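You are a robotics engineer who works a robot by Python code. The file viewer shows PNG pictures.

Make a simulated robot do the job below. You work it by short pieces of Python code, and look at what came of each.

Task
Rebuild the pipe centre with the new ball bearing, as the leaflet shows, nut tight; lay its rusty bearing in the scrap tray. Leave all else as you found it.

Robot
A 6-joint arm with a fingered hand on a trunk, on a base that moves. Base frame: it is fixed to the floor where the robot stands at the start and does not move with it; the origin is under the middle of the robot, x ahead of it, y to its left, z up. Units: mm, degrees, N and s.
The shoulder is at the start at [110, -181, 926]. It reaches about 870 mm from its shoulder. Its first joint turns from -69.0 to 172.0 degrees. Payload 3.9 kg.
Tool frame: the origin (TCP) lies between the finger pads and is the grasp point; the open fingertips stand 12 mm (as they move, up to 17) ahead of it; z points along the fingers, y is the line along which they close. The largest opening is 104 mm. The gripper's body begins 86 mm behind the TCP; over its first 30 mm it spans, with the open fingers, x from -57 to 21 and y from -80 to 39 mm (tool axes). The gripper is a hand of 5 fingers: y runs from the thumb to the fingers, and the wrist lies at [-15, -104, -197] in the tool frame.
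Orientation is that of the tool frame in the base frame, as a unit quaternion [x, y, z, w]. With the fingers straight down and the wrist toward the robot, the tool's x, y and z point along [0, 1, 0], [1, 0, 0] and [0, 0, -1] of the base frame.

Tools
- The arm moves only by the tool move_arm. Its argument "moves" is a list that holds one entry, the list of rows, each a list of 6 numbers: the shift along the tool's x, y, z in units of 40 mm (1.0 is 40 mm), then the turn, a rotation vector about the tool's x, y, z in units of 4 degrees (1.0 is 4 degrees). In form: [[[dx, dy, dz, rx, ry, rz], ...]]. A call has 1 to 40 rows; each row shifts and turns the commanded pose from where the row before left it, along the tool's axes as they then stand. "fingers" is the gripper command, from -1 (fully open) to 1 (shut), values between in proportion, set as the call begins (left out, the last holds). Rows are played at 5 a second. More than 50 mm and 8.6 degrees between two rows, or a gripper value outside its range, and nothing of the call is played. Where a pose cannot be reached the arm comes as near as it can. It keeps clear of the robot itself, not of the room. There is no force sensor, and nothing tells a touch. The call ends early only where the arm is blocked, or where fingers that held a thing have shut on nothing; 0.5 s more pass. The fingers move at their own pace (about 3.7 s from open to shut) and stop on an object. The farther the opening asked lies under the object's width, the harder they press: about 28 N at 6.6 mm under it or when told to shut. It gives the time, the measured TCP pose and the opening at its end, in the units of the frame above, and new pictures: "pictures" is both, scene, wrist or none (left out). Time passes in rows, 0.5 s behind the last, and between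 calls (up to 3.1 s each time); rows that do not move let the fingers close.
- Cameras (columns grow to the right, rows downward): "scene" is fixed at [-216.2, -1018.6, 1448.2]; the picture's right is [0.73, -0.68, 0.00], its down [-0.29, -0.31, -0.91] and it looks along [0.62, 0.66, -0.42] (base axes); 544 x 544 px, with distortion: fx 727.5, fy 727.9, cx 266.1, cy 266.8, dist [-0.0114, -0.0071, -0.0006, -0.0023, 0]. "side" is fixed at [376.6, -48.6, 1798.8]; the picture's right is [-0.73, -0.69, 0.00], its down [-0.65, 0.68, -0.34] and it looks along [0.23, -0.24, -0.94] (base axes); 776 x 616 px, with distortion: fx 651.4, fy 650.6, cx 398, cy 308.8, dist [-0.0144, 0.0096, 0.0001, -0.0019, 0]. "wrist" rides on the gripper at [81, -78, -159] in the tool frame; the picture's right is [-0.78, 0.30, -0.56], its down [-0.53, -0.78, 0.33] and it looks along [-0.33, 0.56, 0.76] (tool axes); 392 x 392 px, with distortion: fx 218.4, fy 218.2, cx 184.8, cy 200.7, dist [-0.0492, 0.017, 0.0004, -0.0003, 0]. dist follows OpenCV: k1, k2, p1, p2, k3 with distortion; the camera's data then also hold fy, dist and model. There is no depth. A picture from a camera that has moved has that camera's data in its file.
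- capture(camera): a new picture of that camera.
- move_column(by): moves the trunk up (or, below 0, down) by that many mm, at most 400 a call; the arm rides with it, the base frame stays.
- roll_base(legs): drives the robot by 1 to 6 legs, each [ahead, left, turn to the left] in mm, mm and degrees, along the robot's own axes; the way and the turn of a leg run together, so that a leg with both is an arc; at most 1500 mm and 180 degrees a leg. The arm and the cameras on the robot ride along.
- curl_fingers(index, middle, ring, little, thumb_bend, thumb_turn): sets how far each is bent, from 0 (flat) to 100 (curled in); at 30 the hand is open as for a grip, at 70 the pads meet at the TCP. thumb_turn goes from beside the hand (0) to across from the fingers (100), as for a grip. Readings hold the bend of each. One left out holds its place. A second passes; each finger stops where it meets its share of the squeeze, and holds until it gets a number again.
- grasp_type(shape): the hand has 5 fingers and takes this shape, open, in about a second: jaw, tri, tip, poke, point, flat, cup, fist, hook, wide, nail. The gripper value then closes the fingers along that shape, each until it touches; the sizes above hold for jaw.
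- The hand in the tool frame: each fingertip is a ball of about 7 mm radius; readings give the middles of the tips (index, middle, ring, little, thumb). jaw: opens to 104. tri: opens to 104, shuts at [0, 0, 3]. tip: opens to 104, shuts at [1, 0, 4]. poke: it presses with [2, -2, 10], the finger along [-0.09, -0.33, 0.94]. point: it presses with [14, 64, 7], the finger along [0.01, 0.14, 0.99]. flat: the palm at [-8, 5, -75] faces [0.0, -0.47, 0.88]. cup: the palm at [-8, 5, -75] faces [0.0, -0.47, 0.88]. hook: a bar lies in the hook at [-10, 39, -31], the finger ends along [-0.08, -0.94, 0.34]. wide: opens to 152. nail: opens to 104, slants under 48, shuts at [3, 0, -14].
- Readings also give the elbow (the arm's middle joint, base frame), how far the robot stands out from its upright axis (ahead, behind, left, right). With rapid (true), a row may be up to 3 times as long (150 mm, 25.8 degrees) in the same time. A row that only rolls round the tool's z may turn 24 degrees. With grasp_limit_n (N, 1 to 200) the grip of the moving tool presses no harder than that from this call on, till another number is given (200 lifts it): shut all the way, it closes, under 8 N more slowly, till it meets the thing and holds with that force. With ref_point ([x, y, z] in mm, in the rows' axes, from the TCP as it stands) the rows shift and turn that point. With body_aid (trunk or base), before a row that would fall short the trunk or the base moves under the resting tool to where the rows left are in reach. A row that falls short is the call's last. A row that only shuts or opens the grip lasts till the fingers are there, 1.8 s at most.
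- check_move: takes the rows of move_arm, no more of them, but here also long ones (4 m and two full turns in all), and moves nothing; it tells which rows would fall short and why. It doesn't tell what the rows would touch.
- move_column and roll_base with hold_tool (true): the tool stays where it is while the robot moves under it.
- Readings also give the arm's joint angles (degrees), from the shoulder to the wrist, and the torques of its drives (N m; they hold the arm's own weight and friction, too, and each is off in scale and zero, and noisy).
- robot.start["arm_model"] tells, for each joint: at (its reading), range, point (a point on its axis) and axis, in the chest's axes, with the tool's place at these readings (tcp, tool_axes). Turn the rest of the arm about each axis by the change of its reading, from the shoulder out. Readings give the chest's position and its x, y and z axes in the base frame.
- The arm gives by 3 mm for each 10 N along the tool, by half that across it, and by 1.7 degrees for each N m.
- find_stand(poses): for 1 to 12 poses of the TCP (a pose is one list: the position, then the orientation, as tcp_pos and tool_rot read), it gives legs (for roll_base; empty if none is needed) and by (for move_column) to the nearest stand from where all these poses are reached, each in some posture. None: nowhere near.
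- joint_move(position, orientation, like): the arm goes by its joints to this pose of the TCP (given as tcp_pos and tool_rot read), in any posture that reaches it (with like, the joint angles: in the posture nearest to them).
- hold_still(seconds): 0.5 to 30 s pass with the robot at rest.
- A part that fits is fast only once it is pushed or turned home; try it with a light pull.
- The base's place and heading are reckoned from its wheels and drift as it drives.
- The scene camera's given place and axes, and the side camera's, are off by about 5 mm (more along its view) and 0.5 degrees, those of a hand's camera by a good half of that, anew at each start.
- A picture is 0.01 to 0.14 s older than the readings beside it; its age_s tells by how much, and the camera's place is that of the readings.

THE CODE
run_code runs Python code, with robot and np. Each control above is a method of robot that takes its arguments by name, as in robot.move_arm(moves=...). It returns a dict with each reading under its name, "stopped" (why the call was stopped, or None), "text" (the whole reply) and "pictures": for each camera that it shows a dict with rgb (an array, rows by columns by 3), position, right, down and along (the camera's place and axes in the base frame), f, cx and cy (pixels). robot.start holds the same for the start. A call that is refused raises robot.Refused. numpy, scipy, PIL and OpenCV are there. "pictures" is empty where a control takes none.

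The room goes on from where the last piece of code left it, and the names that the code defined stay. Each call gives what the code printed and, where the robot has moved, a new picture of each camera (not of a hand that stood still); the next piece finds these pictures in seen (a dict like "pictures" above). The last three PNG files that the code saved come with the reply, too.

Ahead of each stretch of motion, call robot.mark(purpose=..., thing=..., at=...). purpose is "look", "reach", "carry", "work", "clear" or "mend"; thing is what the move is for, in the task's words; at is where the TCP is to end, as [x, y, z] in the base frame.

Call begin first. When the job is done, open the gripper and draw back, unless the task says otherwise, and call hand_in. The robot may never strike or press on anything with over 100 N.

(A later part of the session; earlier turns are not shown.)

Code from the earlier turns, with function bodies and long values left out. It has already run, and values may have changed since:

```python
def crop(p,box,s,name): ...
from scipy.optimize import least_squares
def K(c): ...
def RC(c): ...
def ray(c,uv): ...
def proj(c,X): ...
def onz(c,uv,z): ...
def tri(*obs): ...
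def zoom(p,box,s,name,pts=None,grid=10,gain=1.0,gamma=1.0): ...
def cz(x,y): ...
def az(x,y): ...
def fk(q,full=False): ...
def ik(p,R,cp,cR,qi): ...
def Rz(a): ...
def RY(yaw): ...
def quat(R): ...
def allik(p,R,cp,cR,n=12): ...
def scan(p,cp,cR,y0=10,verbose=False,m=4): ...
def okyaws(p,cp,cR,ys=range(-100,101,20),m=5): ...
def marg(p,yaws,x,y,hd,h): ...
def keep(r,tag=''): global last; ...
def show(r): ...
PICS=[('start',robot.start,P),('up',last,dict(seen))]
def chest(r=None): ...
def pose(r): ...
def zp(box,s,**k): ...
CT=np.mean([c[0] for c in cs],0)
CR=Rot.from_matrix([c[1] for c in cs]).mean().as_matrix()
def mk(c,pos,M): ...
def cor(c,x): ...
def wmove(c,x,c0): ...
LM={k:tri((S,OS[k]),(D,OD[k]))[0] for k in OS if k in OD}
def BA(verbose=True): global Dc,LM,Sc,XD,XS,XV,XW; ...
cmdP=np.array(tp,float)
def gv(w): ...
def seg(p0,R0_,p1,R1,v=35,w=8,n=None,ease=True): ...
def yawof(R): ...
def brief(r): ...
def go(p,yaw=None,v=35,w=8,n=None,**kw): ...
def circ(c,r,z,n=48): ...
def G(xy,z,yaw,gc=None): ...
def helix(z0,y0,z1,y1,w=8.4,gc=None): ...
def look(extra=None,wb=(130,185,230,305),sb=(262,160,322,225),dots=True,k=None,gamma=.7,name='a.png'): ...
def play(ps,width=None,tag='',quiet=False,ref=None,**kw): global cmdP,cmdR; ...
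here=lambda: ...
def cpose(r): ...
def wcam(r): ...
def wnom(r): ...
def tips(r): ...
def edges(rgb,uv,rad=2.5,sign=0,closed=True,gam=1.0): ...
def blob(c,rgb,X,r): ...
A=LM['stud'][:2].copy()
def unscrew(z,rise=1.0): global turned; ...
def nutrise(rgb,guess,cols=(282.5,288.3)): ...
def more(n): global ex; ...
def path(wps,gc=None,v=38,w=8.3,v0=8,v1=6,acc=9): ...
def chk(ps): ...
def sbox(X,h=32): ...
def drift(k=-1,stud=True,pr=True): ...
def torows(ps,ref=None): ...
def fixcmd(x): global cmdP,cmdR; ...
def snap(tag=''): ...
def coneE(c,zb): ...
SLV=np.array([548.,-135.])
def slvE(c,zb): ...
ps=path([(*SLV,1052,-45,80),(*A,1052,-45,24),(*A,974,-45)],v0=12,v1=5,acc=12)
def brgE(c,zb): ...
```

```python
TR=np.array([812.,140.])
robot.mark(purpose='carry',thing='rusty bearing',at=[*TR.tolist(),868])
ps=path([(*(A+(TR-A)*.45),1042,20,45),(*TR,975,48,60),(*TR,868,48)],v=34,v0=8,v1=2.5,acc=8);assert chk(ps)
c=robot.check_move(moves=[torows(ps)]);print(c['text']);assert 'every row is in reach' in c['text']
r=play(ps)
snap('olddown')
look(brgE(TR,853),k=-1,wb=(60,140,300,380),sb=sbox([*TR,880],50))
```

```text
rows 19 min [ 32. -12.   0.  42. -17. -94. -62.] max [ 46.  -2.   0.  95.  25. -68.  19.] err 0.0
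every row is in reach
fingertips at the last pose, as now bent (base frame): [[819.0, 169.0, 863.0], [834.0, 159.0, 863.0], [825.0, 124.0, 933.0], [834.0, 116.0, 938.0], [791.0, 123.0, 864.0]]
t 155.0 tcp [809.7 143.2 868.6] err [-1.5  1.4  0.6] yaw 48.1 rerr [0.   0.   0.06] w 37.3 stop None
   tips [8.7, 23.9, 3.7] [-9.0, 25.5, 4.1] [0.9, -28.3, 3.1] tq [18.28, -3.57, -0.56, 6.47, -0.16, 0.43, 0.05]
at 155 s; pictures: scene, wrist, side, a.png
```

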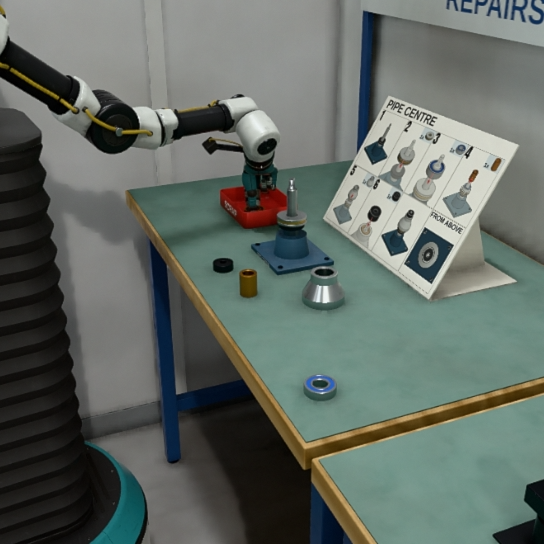

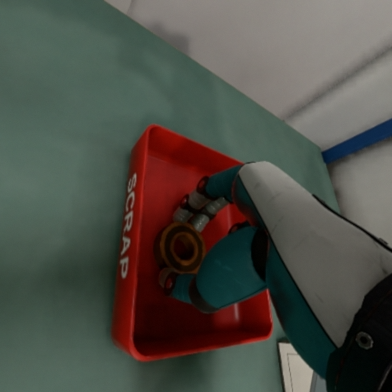

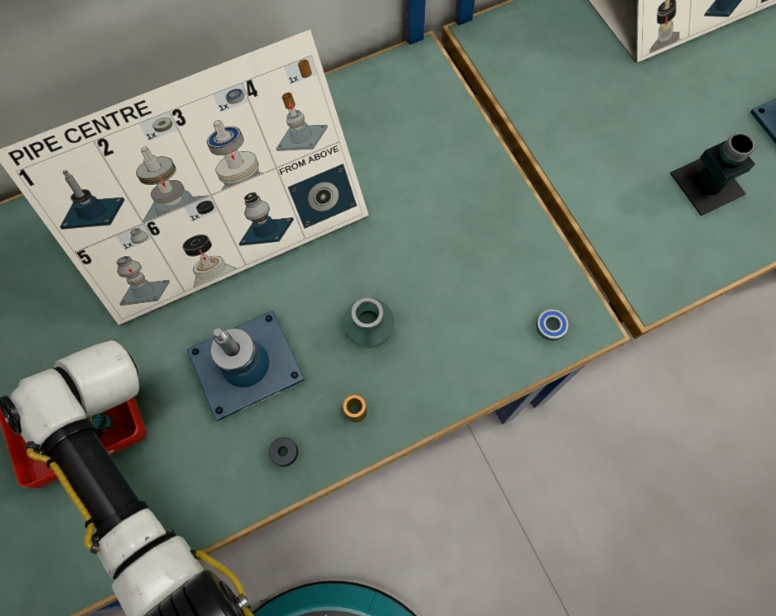

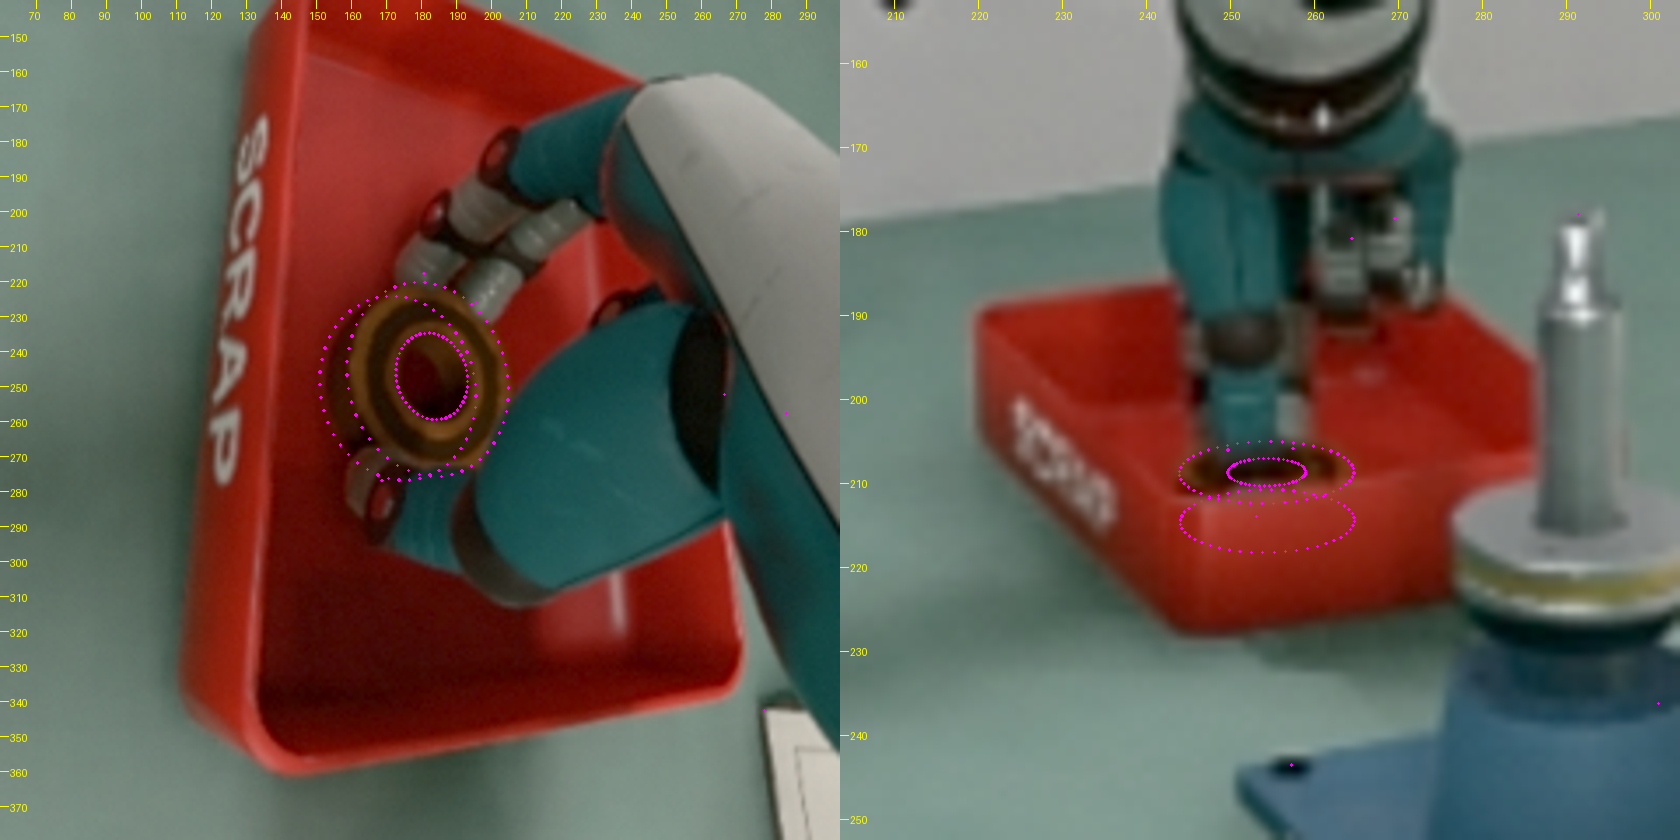

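```python
NB=LM['brg'][:2].copy()
ps=path([(*TR,1045,45,75),(650,-50,1055,-15,90),(500,-340,965,-62,60),(*NB,925,-65,25),(*NB,886,-65)],v=45,v0=12,v1=5,acc=12);assert chk(ps)
c=robot.check_move(moves=[torows(ps)]);print(c['text']);assert 'every row is in reach' in c['text']
print(np.array([p for p,R in ps]).round(0).tolist())
robot.mark(purpose='clear',thing='rusty bearing',at=[*TR.tolist(),930])
r=play(here(),width=62,pictures='both',tag='oldrel')
robot.mark(purpose='reach',thing='new ball bearing',at=[*NB.tolist(),864])
r=play(ps)
snap('newhover')
look(brgE(NB,849),k=-1,wb=(120,185,240,305),sb=sbox([*NB,875],45))
look(brgE(TR,853),k=-2,wb=(60,140,300,380),sb=sbox([*TR,880],50),name='b.png')
```

```text
rows 27 min [ -4. -13.   0.  47.   9. -99. -60.] max [ 44.  58.   0. 115.  32. -47.  54.] err 0.0
every row is in reach
fingertips at the last pose, as now bent (base frame): [[441.0, -449.0, 881.0], [426.0, -459.0, 881.0], [398.0, -438.0, 951.0], [387.0, -443.0, 956.0], [411.0, -405.0, 882.0]]
[[811.0, 142.0, 882.0], [811.0, 142.0, 903.0], [811.0, 142.0, 928.0], [811.0, 142.0, 960.0], [809.0, 140.0, 996.0], [796.0, 124.0, 1032.0], [775.0, 99.0, 1046.0], [754.0, 74.0, 1049.0], [732.0, 48.0, 1050.0], [711.0, 23.0, 1051.0], [689.0, -4.0, 1052.0], [667.0, -34.0, 1050.0], [644.0, -69.0, 1045.0], [622.0, -106.0, 1037.0], [603.0, -143.0, 1026.0], [584.0, -181.0, 1014.0], [564.0, -218.0, 1003.0], [545.0, -256.0, 991.0], [526.0, -293.0, 979.0], [505.0, -329.0, 967.0], [482.0, -362.0, 955.0], [460.0, -388.0, 944.0], [441.0, -410.0, 935.0], [427.0, -426.0, 924.0], [422.0, -432.0, 907.0], [422.0, -432.0, 894.0], [422.0, -432.0, 886.0]]
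t 156.5 tcp [809.7 143.4 868.6] err [-1.5  1.6  0.6] yaw 48.1 rerr [0.   0.   0.06] w 62.8 stop None
   tips [8.6, 37.8, 3.7] [-9.2, 37.5, 3.9] [-0.1, -39.1, 2.1] tq [18.46, -3.19, -0.38, 6.22, -0.14, 0.34, 0.07]
t 162.4 tcp [ 423.1 -432.2  882.9] err [ 0.79 -0.02 -3.1 ] yaw -64.7 rerr [ 0.02 -0.11  0.29] w 62.8 stop None
   tips [8.6, 37.8, 3.7] [-9.2, 37.5, 3.9] [-0.1, -39.1, 2.1] tq [6.99, 15.14, -0.45, 3.55, -1.24, 0.64, 0.11]
at 162 s; pictures: scene, wrist, side, a.png, b.png
```

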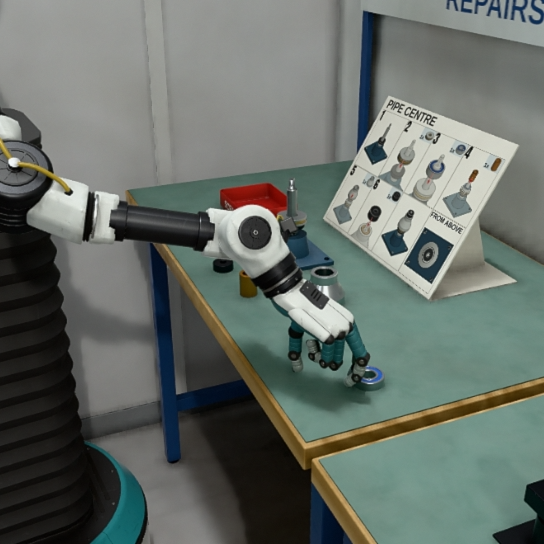

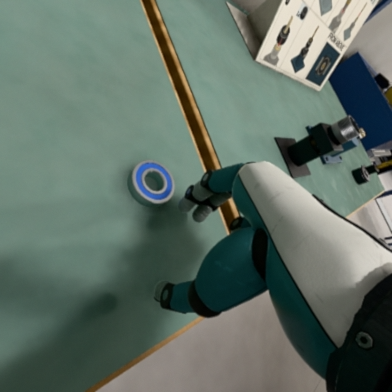

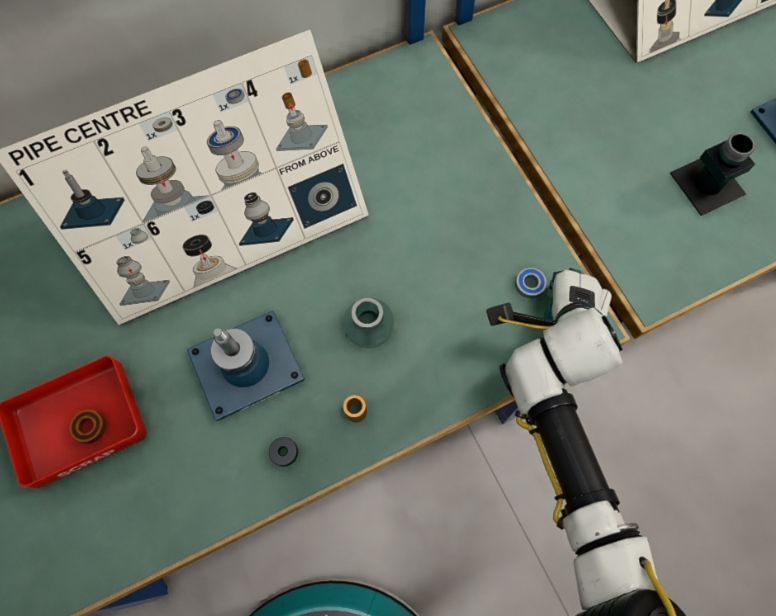

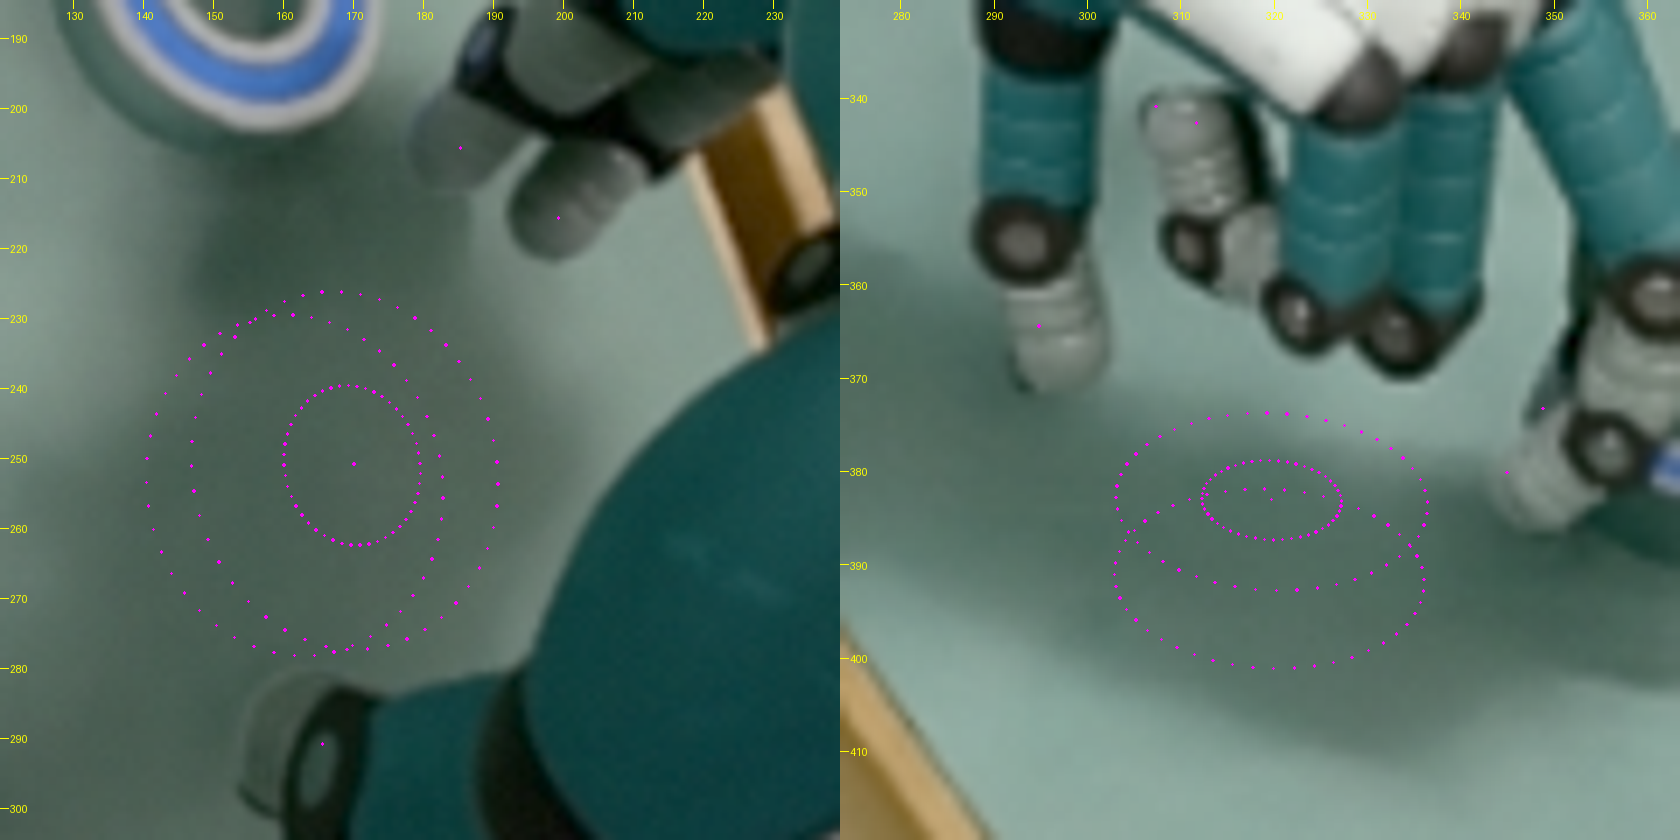

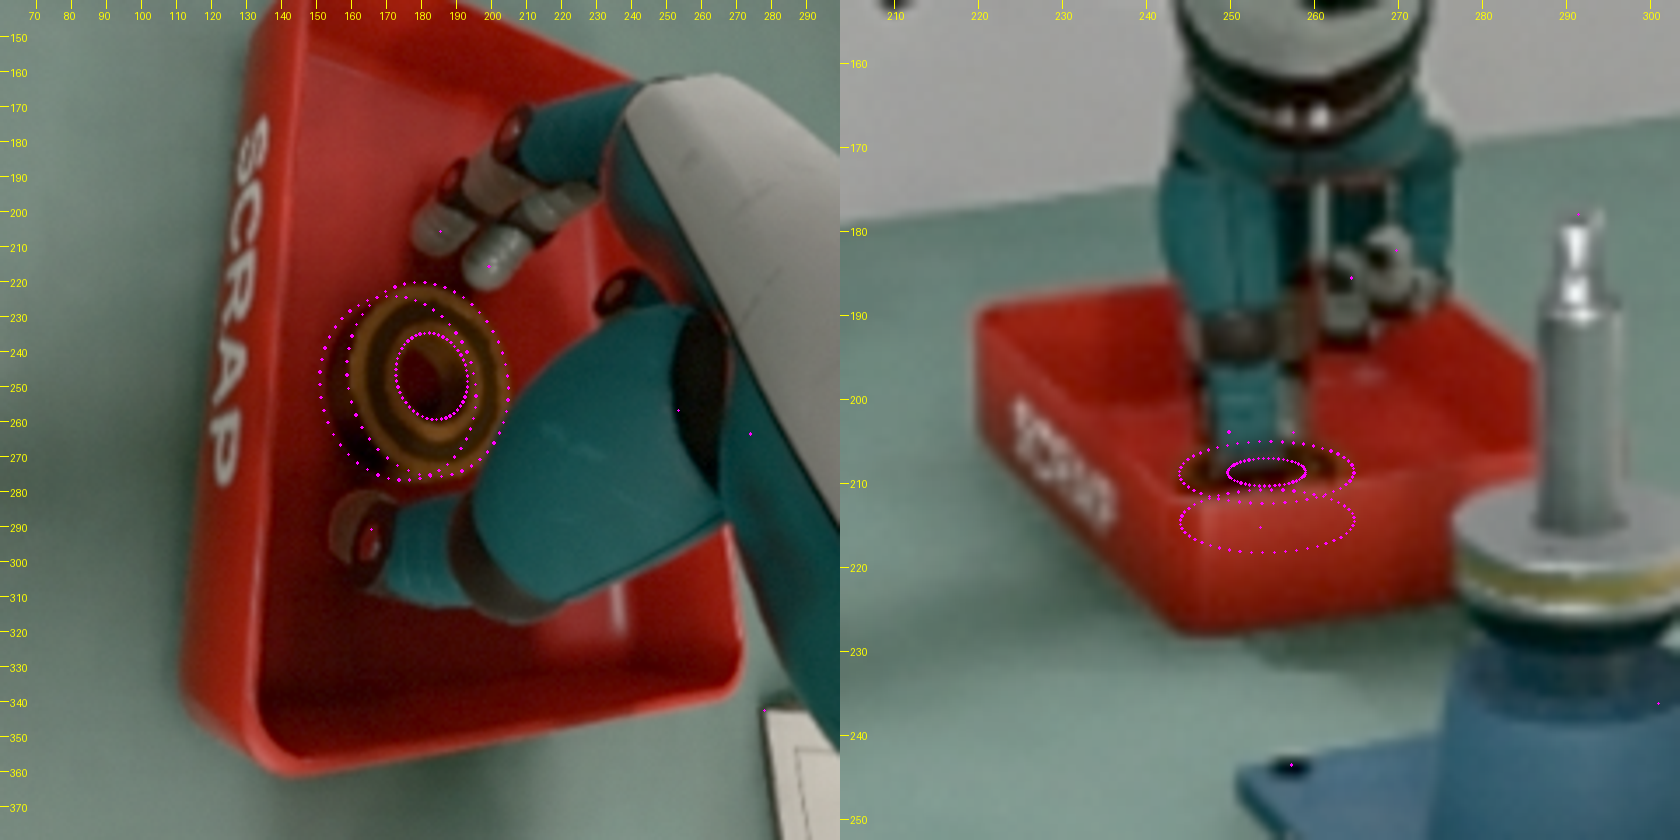

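```python
sd=robot.capture(camera='side')['pictures']['side'];snap('newhover2')
def fitring(c,rgb,X,radii,fitz=False,sel=None,rad=2.,it=4):
    X=np.array(X,float)
    for i in range(it):
        obs=[]
        for (r_,dz) in radii:
            uv=proj(c,circ(X,r_,X[2]+dz,72));e,n,st=edges(rgb,uv,rad if i<2 else 1.2);ok=st>8
            if sel is not None: ok&=sel(uv)
            obs.append((e,n,ok))
        def f(x): return np.concatenate([np.sum((proj(c,circ(x[:2],x[2+j],X[2]+radii[j][1],72))-e)*n,1)[ok] for j,(e,n,ok) in enumerate(obs)]+[(x[2:]-np.array(radii)[:,0])*.5])
        s=least_squares(f,np.r_[X[:2],np.array(radii)[:,0]],loss='soft_l1',f_scale=.2);X[:2]=s.x[:2]
    return X,s.x[2:],np.median(np.abs(s.fun)).round(2),len(s.fun)
RB=[(20.3,0),(13.6,0)]
print(fitring(Dc,PICS[1][2]['side']['rgb'],LM['brg'],RB,rad=1.2))
X=onz(Dc,(531,281.5),863);print(X,fitring(Dc,sd['rgb'],X,RB,rad=1.2))
X=fitring(Dc,sd['rgb'],X,RB,rad=1.2)[0]
r_,pp=PICS[-1][1:]
for c in (wcam(r_),cor(pp['wrist'],XW)):
    for z in (861,863,865): print(z,fitring(c,pp['wrist']['rgb'],onz(c,(154,180.5),z),RB,rad=1.5))
print(np.array(pp['wrist']['position'])-RC(pp['wrist']).T@CR@CT-cmdP)
look(brgE(X,849),k=-1,wb=(110,140,230,260),sb=sbox([*X[:2],865],45))
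cp,cR=chest()
for y in (-85,-75,-65,-55,-45): print(y,ik(*G(X,862,y),cp,cR,last['joint angles']))
print(last['joint angles'])
```

```text
(array([ 420.14, -432.5 ,  863.03]), array([19.93, 14.03]), np.float64(0.05), 93)
[ 486.64 -462.9   863.  ] (array([ 485.89, -462.51,  863.  ]), array([21.28, 12.65]), np.float64(0.21), 118)
861 (array([ 483.66, -466.78,  861.  ]), array([20.47, 14.33]), np.float64(0.07), 133)
863 (array([ 483.45, -465.28,  863.  ]), array([20.24, 14.17]), np.float64(0.06), 139)
865 (array([ 483.25, -463.77,  865.  ]), array([20.02, 14.02]), np.float64(0.08), 141)
861 (array([ 486.25, -465.55,  861.  ]), array([20.38, 14.27]), np.float64(0.08), 136)
863 (array([ 486.03, -464.04,  863.  ]), array([20.16, 14.11]), np.float64(0.09), 140)
865 (array([ 485.8 , -462.54,  865.  ]), array([19.93, 13.96]), np.float64(0.08), 143)
[ 2.42  0.24 -1.15]
-85 (array([ 46.87,  35.49,   0.  ,  10.49,  -5.2 , -36.57,  51.07]), np.float64(0.6015019595059755))
-75 (array([ 38.47,  37.54,   0.  ,  24.15,   7.67, -39.39,  36.98]), np.float64(4.025579514334789e-13))
-65 (array([ 36.22,  39.43,   0.  ,  27.61,  18.95, -38.37,  21.4 ]), np.float64(6.118984179996347e-13))
-55 (array([ 37.93,  41.14,   0.  ,  25.44,  31.2 , -37.2 ,   2.18]), np.float64(2.8476296349266685e-13))
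-45 (array([ 43.1 ,  42.73,   0.  ,  18.4 ,  43.7 , -36.84, -20.39]), np.float64(2.8683231339163067))
[0.1, 52.6, 0.0, 68.6, 28.6, -47.5, 44.6]
at 162 s; pictures: a.png
```

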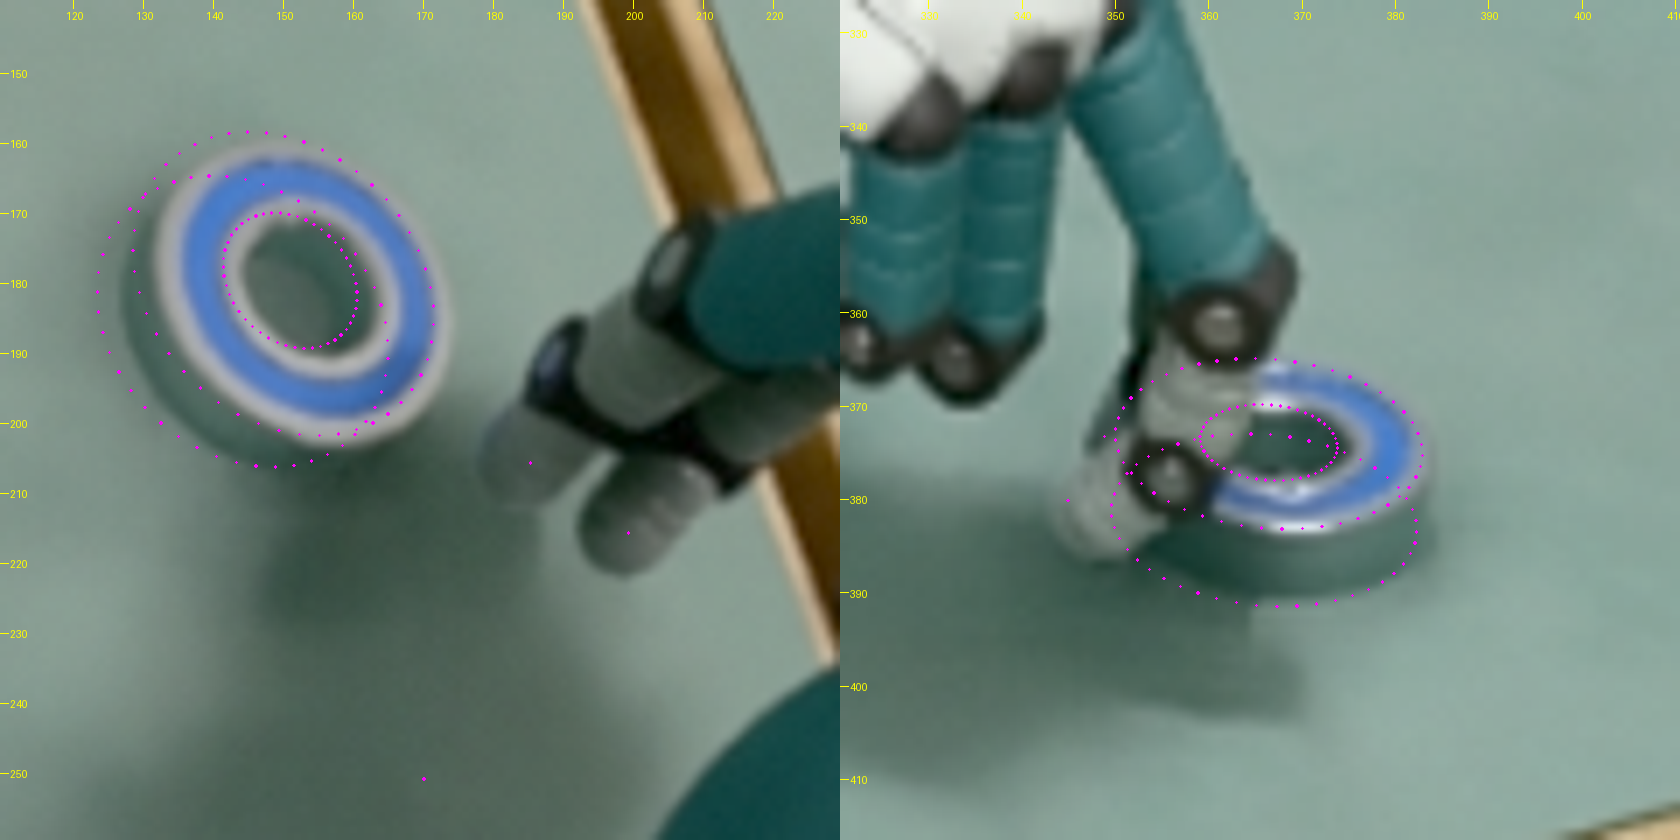

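```python
RB=[(20.0,0),(14.05,0)]
NB=np.array([484.8,-464.2])
ps=path([(*(np.array([421,-432])*.45+NB*.55),896,-65,15),(*NB,893,-65,8),(*NB,881,-65)],v=25,v0=10,v1=4,acc=10)
c=robot.check_move(moves=[torows(ps+[G(NB,860,-65)])]);print(c['text'])
if 'every row is in reach' in c['text']:
    robot.mark(purpose='reach',thing='new ball bearing',at=[*NB.tolist(),863])
    r=play(ps)
    snap('newhover3');r_,pp=PICS[-1][1:]
    for z in (861,863,865,867): print(z,fitring(wcam(r_),pp['wrist']['rgb'],onz(wcam(r_),proj(wcam(r_),[*NB,864])[0],z),RB,rad=2.2))
    print(r['joint angles'],r['chest position'])
    look(brgE(NB,849),k=-1,wb=(120,185,240,305),sb=sbox([*NB,875],45))
```

```text
every row is in reach
fingertips at the last pose, as now bent (base frame): [[512.0, -494.0, 856.0], [495.0, -502.0, 856.0], [462.0, -468.0, 915.0], [451.0, -471.0, 922.0], [471.0, -428.0, 857.0]]
t 164.1 tcp [ 488.1 -463.1  880.8] err [ 1.33  1.06 -0.2 ] yaw -64.7 rerr [ 0.02 -0.11  0.29] w 62.8 stop None
   tips [8.6, 37.8, 3.7] [-9.2, 37.5, 3.9] [-0.1, -39.1, 2.1] tq [11.68, 13.25, -0.41, 5.18, -1.15, 0.72, 0.12]
861 (array([ 483.81, -466.35,  861.  ]), array([20.17, 13.72]), np.float64(0.48), 21)
863 (array([ 485.41, -464.81,  863.  ]), array([19.74, 13.93]), np.float64(0.33), 18)
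865 (array([ 484.67, -463.64,  865.  ]), array([20.2 , 13.63]), np.float64(0.27), 17)
867 (array([ 482.88, -461.2 ,  867.  ]), array([19.62, 13.97]), np.float64(0.31), 22)
[28.8, 42.2, 0.0, 41.2, 21.0, -45.4, 25.9] [210.1, 331.0, 1342.1]
at 164 s; pictures: scene, wrist, side, a.png
```

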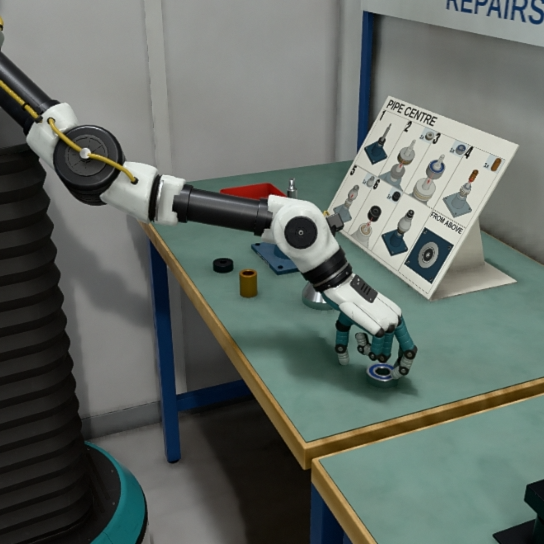

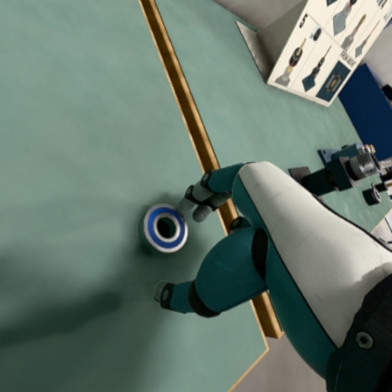

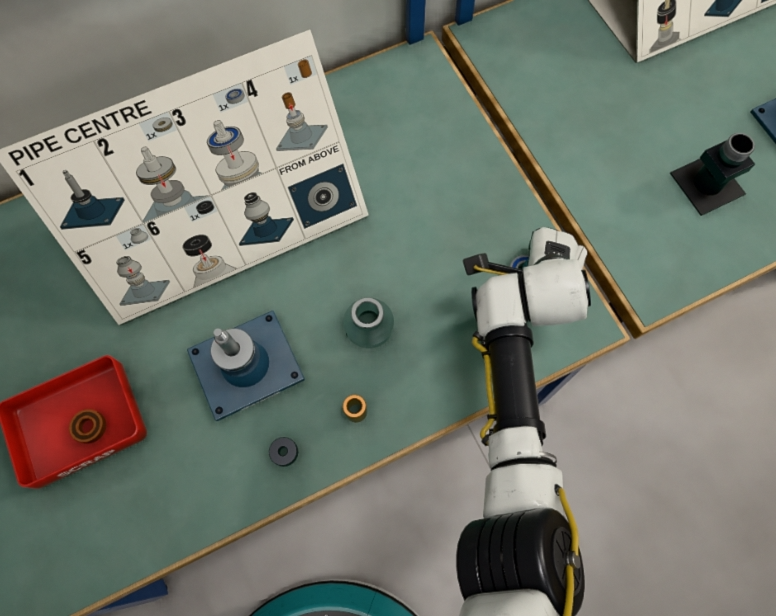

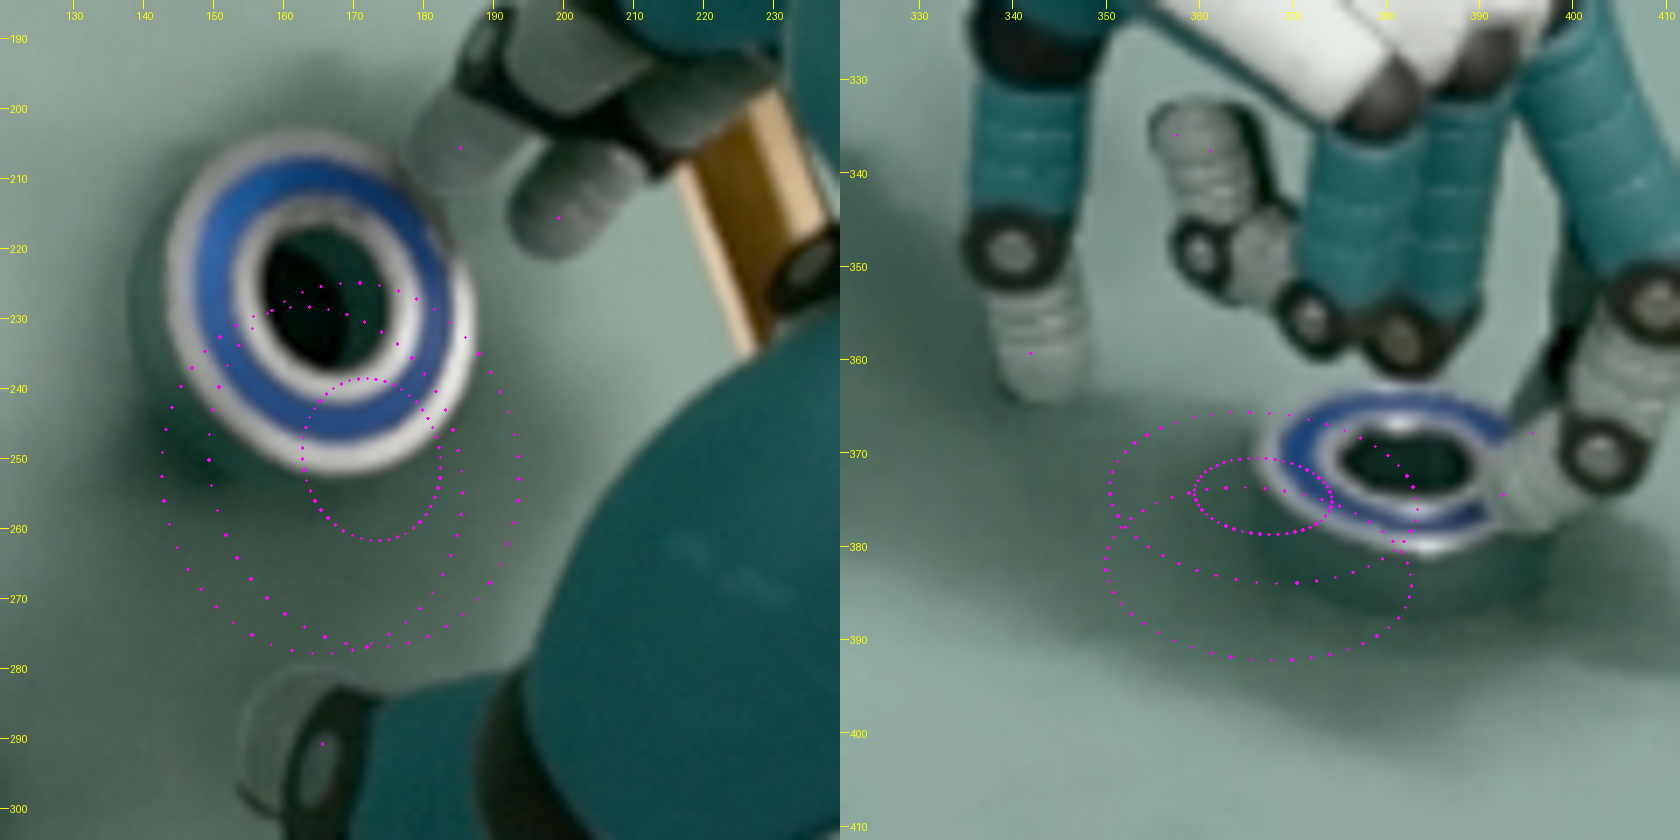

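```python
def findblue(k=-1,z=863):
    r_,pp=PICS[k][1:];a=pp['wrist']['rgb'].astype(int);m=(a[...,2]>a[...,1]+25)&(a[...,2]>a[...,0]+35);m[:110]=0;m[:,260:]=0
    v,u=np.nonzero(m);c=wcam(r_)
    return fitring(c,pp['wrist']['rgb'],onz(c,((u.min()+u.max())/2,(v.min()+v.max())/2),z),RB,rad=1.5)
print(findblue())
snap('w0');print(findblue())
r=keep(robot.hold_still(seconds=1.5));snap('w1');print(findblue());brief(r)
X=findblue()[0]
look(brgE(X,849),k=-2,wb=(120,165,240,285),sb=sbox([*X[:2],875],45))
look(brgE(X,849),k=-1,wb=(120,165,240,285),sb=sbox([*X[:2],875],45),name='b.png')
```

```text
(array([ 504.74, -473.58,  863.  ]), array([19.79, 14.15]), np.float64(0.11), 145)
(array([ 504.76, -473.58,  863.  ]), array([19.79, 14.15]), np.float64(0.1), 145)
(array([ 504.47, -473.83,  863.  ]), array([19.89, 14.21]), np.float64(0.11), 146)
t 165.6 tcp [ 488.1 -463.8  881.3] err [1.33 0.36 0.3 ] yaw -64.7 rerr [ 0.02 -0.11  0.29] w 62.8 stop None
   tips [8.6, 37.8, 3.7] [-9.2, 37.5, 3.9] [-0.1, -39.1, 2.1] tq [12.1, 13.06, -0.44, 4.84, -1.05, 0.67, 0.07]
at 166 s; pictures: scene, wrist, side, a.png, b.png
```

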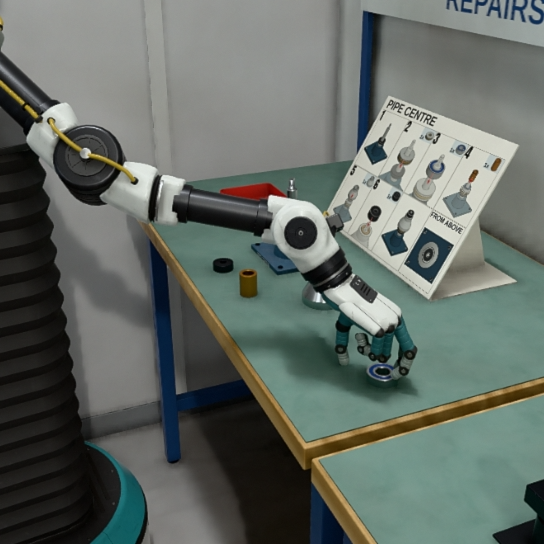

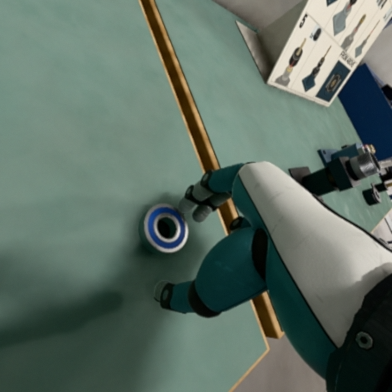

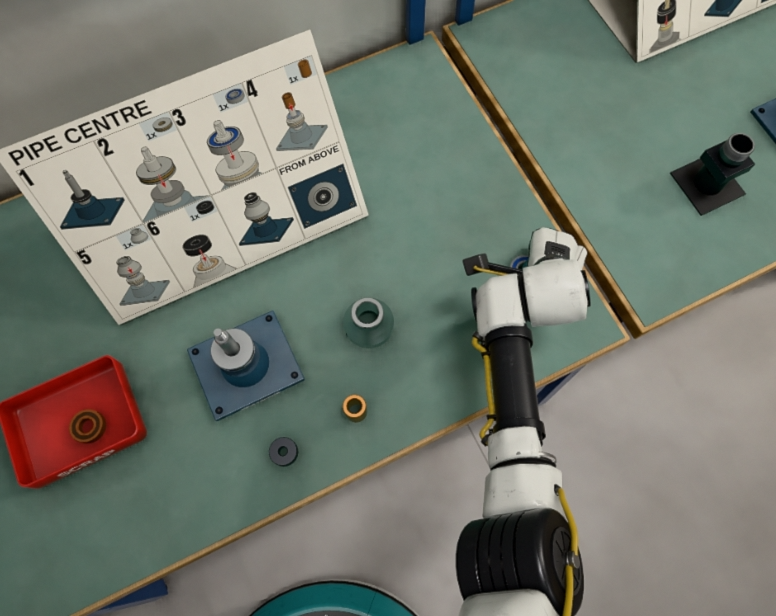

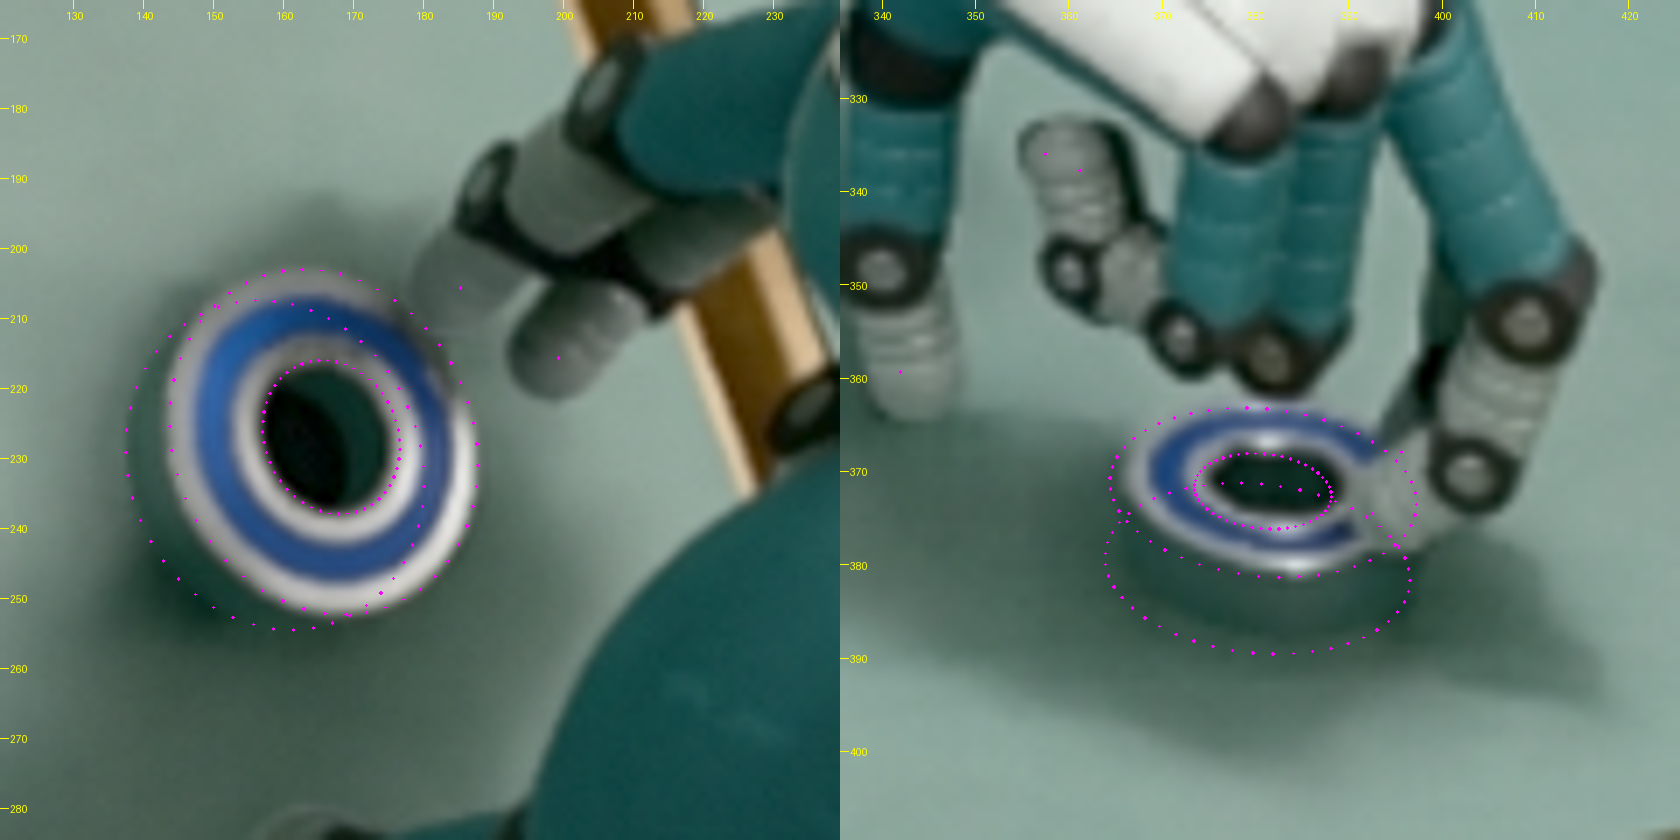

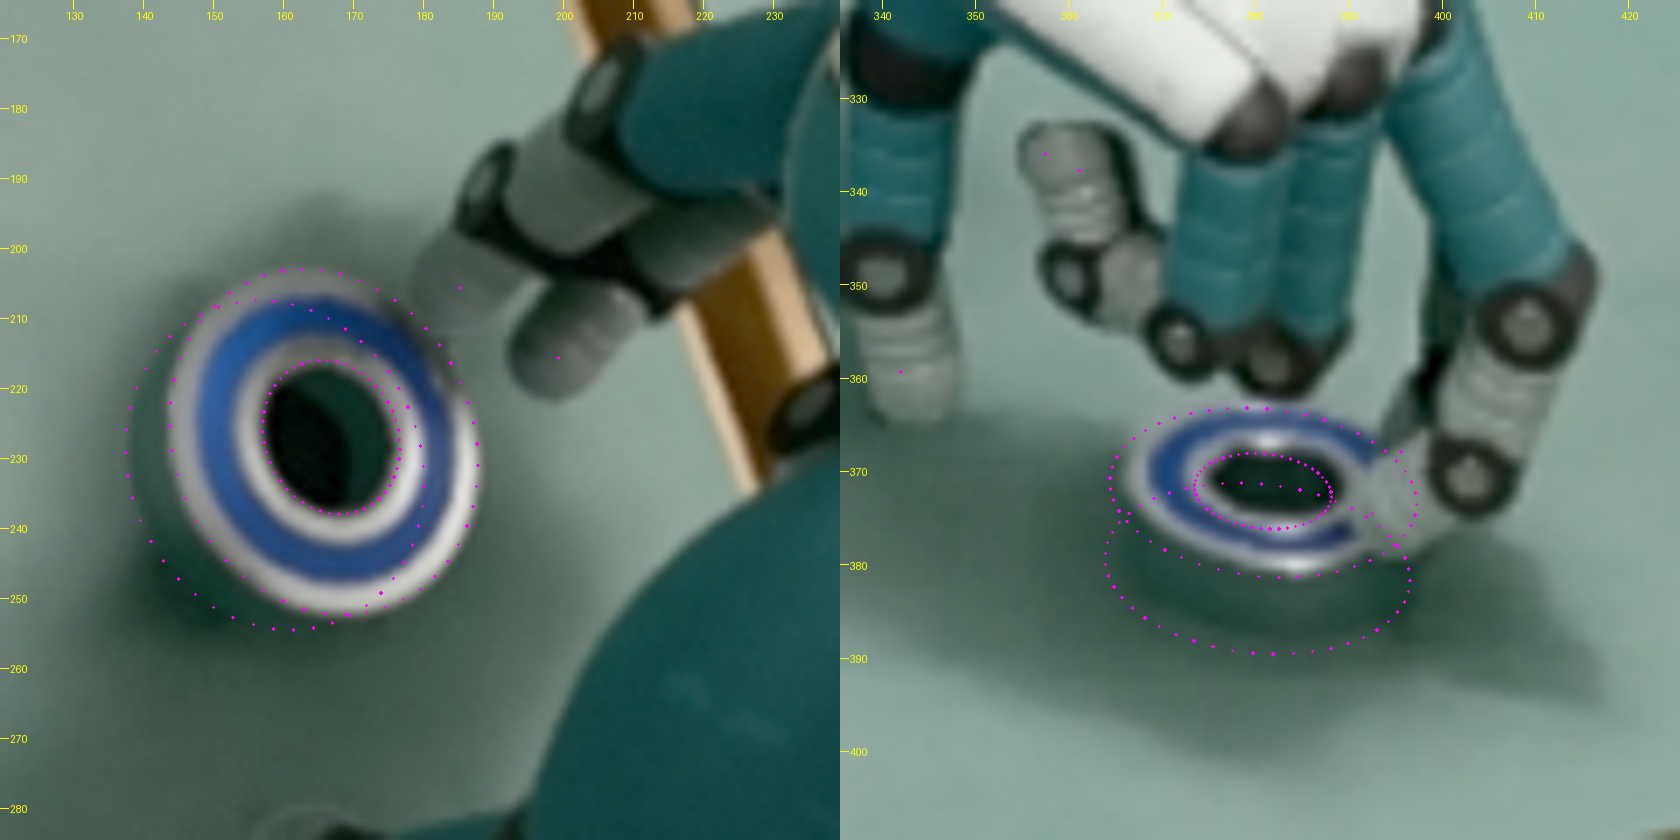

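```python
NB=X[:2].copy()
cp,cR=chest()
print(robot.check_move(moves=[torows([G(NB,880,-65),G(NB,861,-65)])])['text'])
for d in (0,40,50,60): print(d,ik(*G(NB,861,-65),cp-[0,0,d],cR,last['joint angles']),scan([*A,1012],cp-[0,0,d],cR,-10,m=3))
robot.mark(purpose='reach',thing='new ball bearing',at=[*NB.tolist(),863])
r=keep(robot.move_column(by=-50,hold_tool=True));show(r);brief(r)
snap('w2');print(findblue())
```

```text
would fall short: row 1, 2 (row 1: the arm is stretched; short by 3.0 mm and 0.0 degrees; the last pose is in reach with the trunk moved by -150.0 mm; with body_aid the robot looks for a place from which the rows are in reach)
fingertips at the last pose, as now bent (base frame): [[531.0, -504.0, 857.0], [515.0, -511.0, 857.0], [481.0, -477.0, 916.0], [471.0, -480.0, 923.0], [490.0, -438.0, 858.0]]
0 (array([ 45.68,  37.99,   0.  ,  14.12,  15.74, -31.17,  17.73]), np.float64(11.174809004046624)) (-120, 80)
40 (array([ 42.34,  40.3 ,   0.  ,  25.96,  17.6 , -42.04,  19.13]), np.float64(9.043847651412364e-13)) (-110, 60)
50 (array([ 39.5 ,  41.18,   0.  ,  31.64,  18.38, -45.35,  20.88]), np.float64(2.8757170210870816e-12)) (-110, 60)
60 (array([ 37.68,  42.  ,   0.  ,  35.76,  19.02, -47.96,  22.08]), np.float64(2.0183014382394067e-13)) (-110, 60)
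clock: 167.1
tcp_pos: [487.5, -463.5, 881.4]
tool_rot: [0.976, 0.219, 0.001, 0.001]
grip_width: 62.8
shape: tri
bend: [46.0, 46.0, 95.0, 96.0, 45.0, 99.0]
fingertips: [[8.6, 37.8, 3.7], [-9.2, 37.5, 3.9], [-25.6, -6.4, -55.3], [-36.0, -9.1, -63.2], [-0.1, -39.1, 2.1]]
joint angles: [23.5, 47.1, 0.0, 55.2, 24.4, -54.5, 30.7]
joint torques: [11.71, 13.75, -0.5, 4.41, -1.19, 0.74, 0.03]
elbow: [248.3, -116.2, 1097.1]
trunk travel left (down, up): [-396.0, 62.0]
robot x, y, heading: [238.3, 328.9, -15.5]
stands out: [502.0, 309.0, 284.0, 760.0]
chest position: [212.3, 329.1, 1293.2]
chest axes: [[0.9639, -0.2661, -0.0116], [0.2662, 0.9639, 0.0043], [0.01, -0.0072, 0.9999]]
t 167.1 tcp [ 487.5 -463.5  881.4] err [0.73 0.66 0.4 ] yaw -64.7 rerr [-0.09 -0.14  0.29] w 62.8 stop None
   tips [8.6, 37.8, 3.7] [-9.2, 37.5, 3.9] [-0.1, -39.1, 2.1] tq [11.71, 13.75, -0.5, 4.41, -1.19, 0.74, 0.03]
(array([ 505.04, -472.71,  863.  ]), array([19.68, 14.09]), np.float64(0.09), 144)
at 167 s; pictures: scene, wrist, side
```

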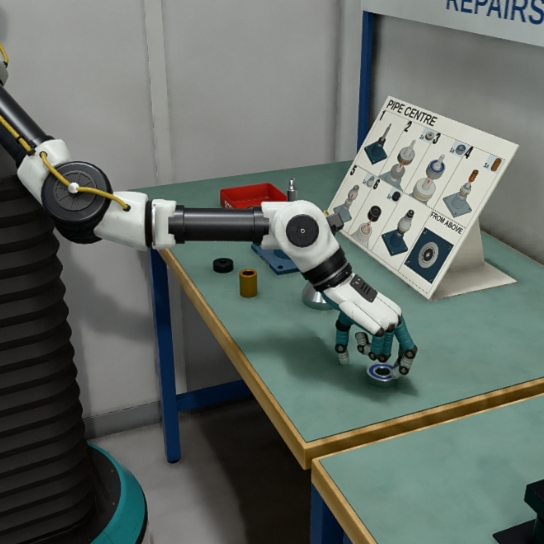

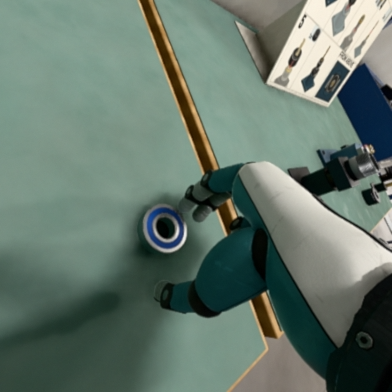

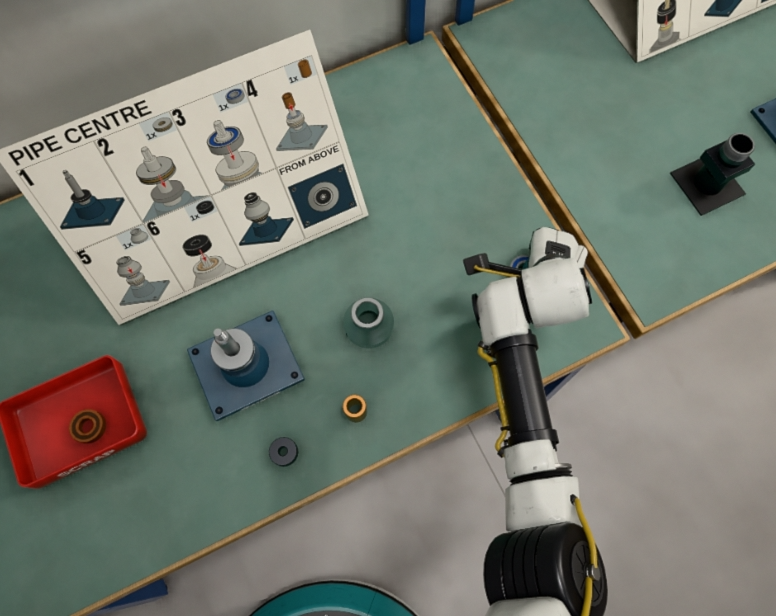

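```python
NB=np.array([504.9,-473.1])
ps=path([(*NB,882,-65,6),(*NB,862.7,-65)],v=14,v0=8,v1=3,acc=8)
c=robot.check_move(moves=[torows(ps)]);print(c['text']);assert 'every row is in reach' in c['text']
r=play(ps);snap('newpre')
for z in (861,863,865): print(findblue(z=z))
look(brgE(NB,849),k=-1,wb=(120,185,240,305),sb=sbox([*NB,870],45))
```

```text
every row is in reach
fingertips at the last pose, as now bent (base frame): [[532.0, -502.0, 860.0], [516.0, -510.0, 860.0], [482.0, -476.0, 919.0], [471.0, -479.0, 926.0], [491.0, -436.0, 861.0]]
t 169.0 tcp [ 508.2 -472.9  863.5] err [1.33 0.16 0.8 ] yaw -64.7 rerr [-0.09 -0.14  0.29] w 62.8 stop None
   tips [8.6, 37.8, 3.7] [-9.2, 37.5, 3.9] [-0.1, -39.1, 2.1] tq [12.42, 12.68, -0.55, 5.35, -0.99, 0.62, 0.11]
(array([ 504.81, -473.89,  861.  ]), array([19.95, 14.46]), np.float64(0.15), 144)
(array([ 505.38, -472.58,  863.  ]), array([19.69, 14.3 ]), np.float64(0.16), 146)
(array([ 505.95, -471.27,  865.  ]), array([19.43, 14.12]), np.float64(0.18), 146)
at 169 s; pictures: scene, wrist, side, a.png
```

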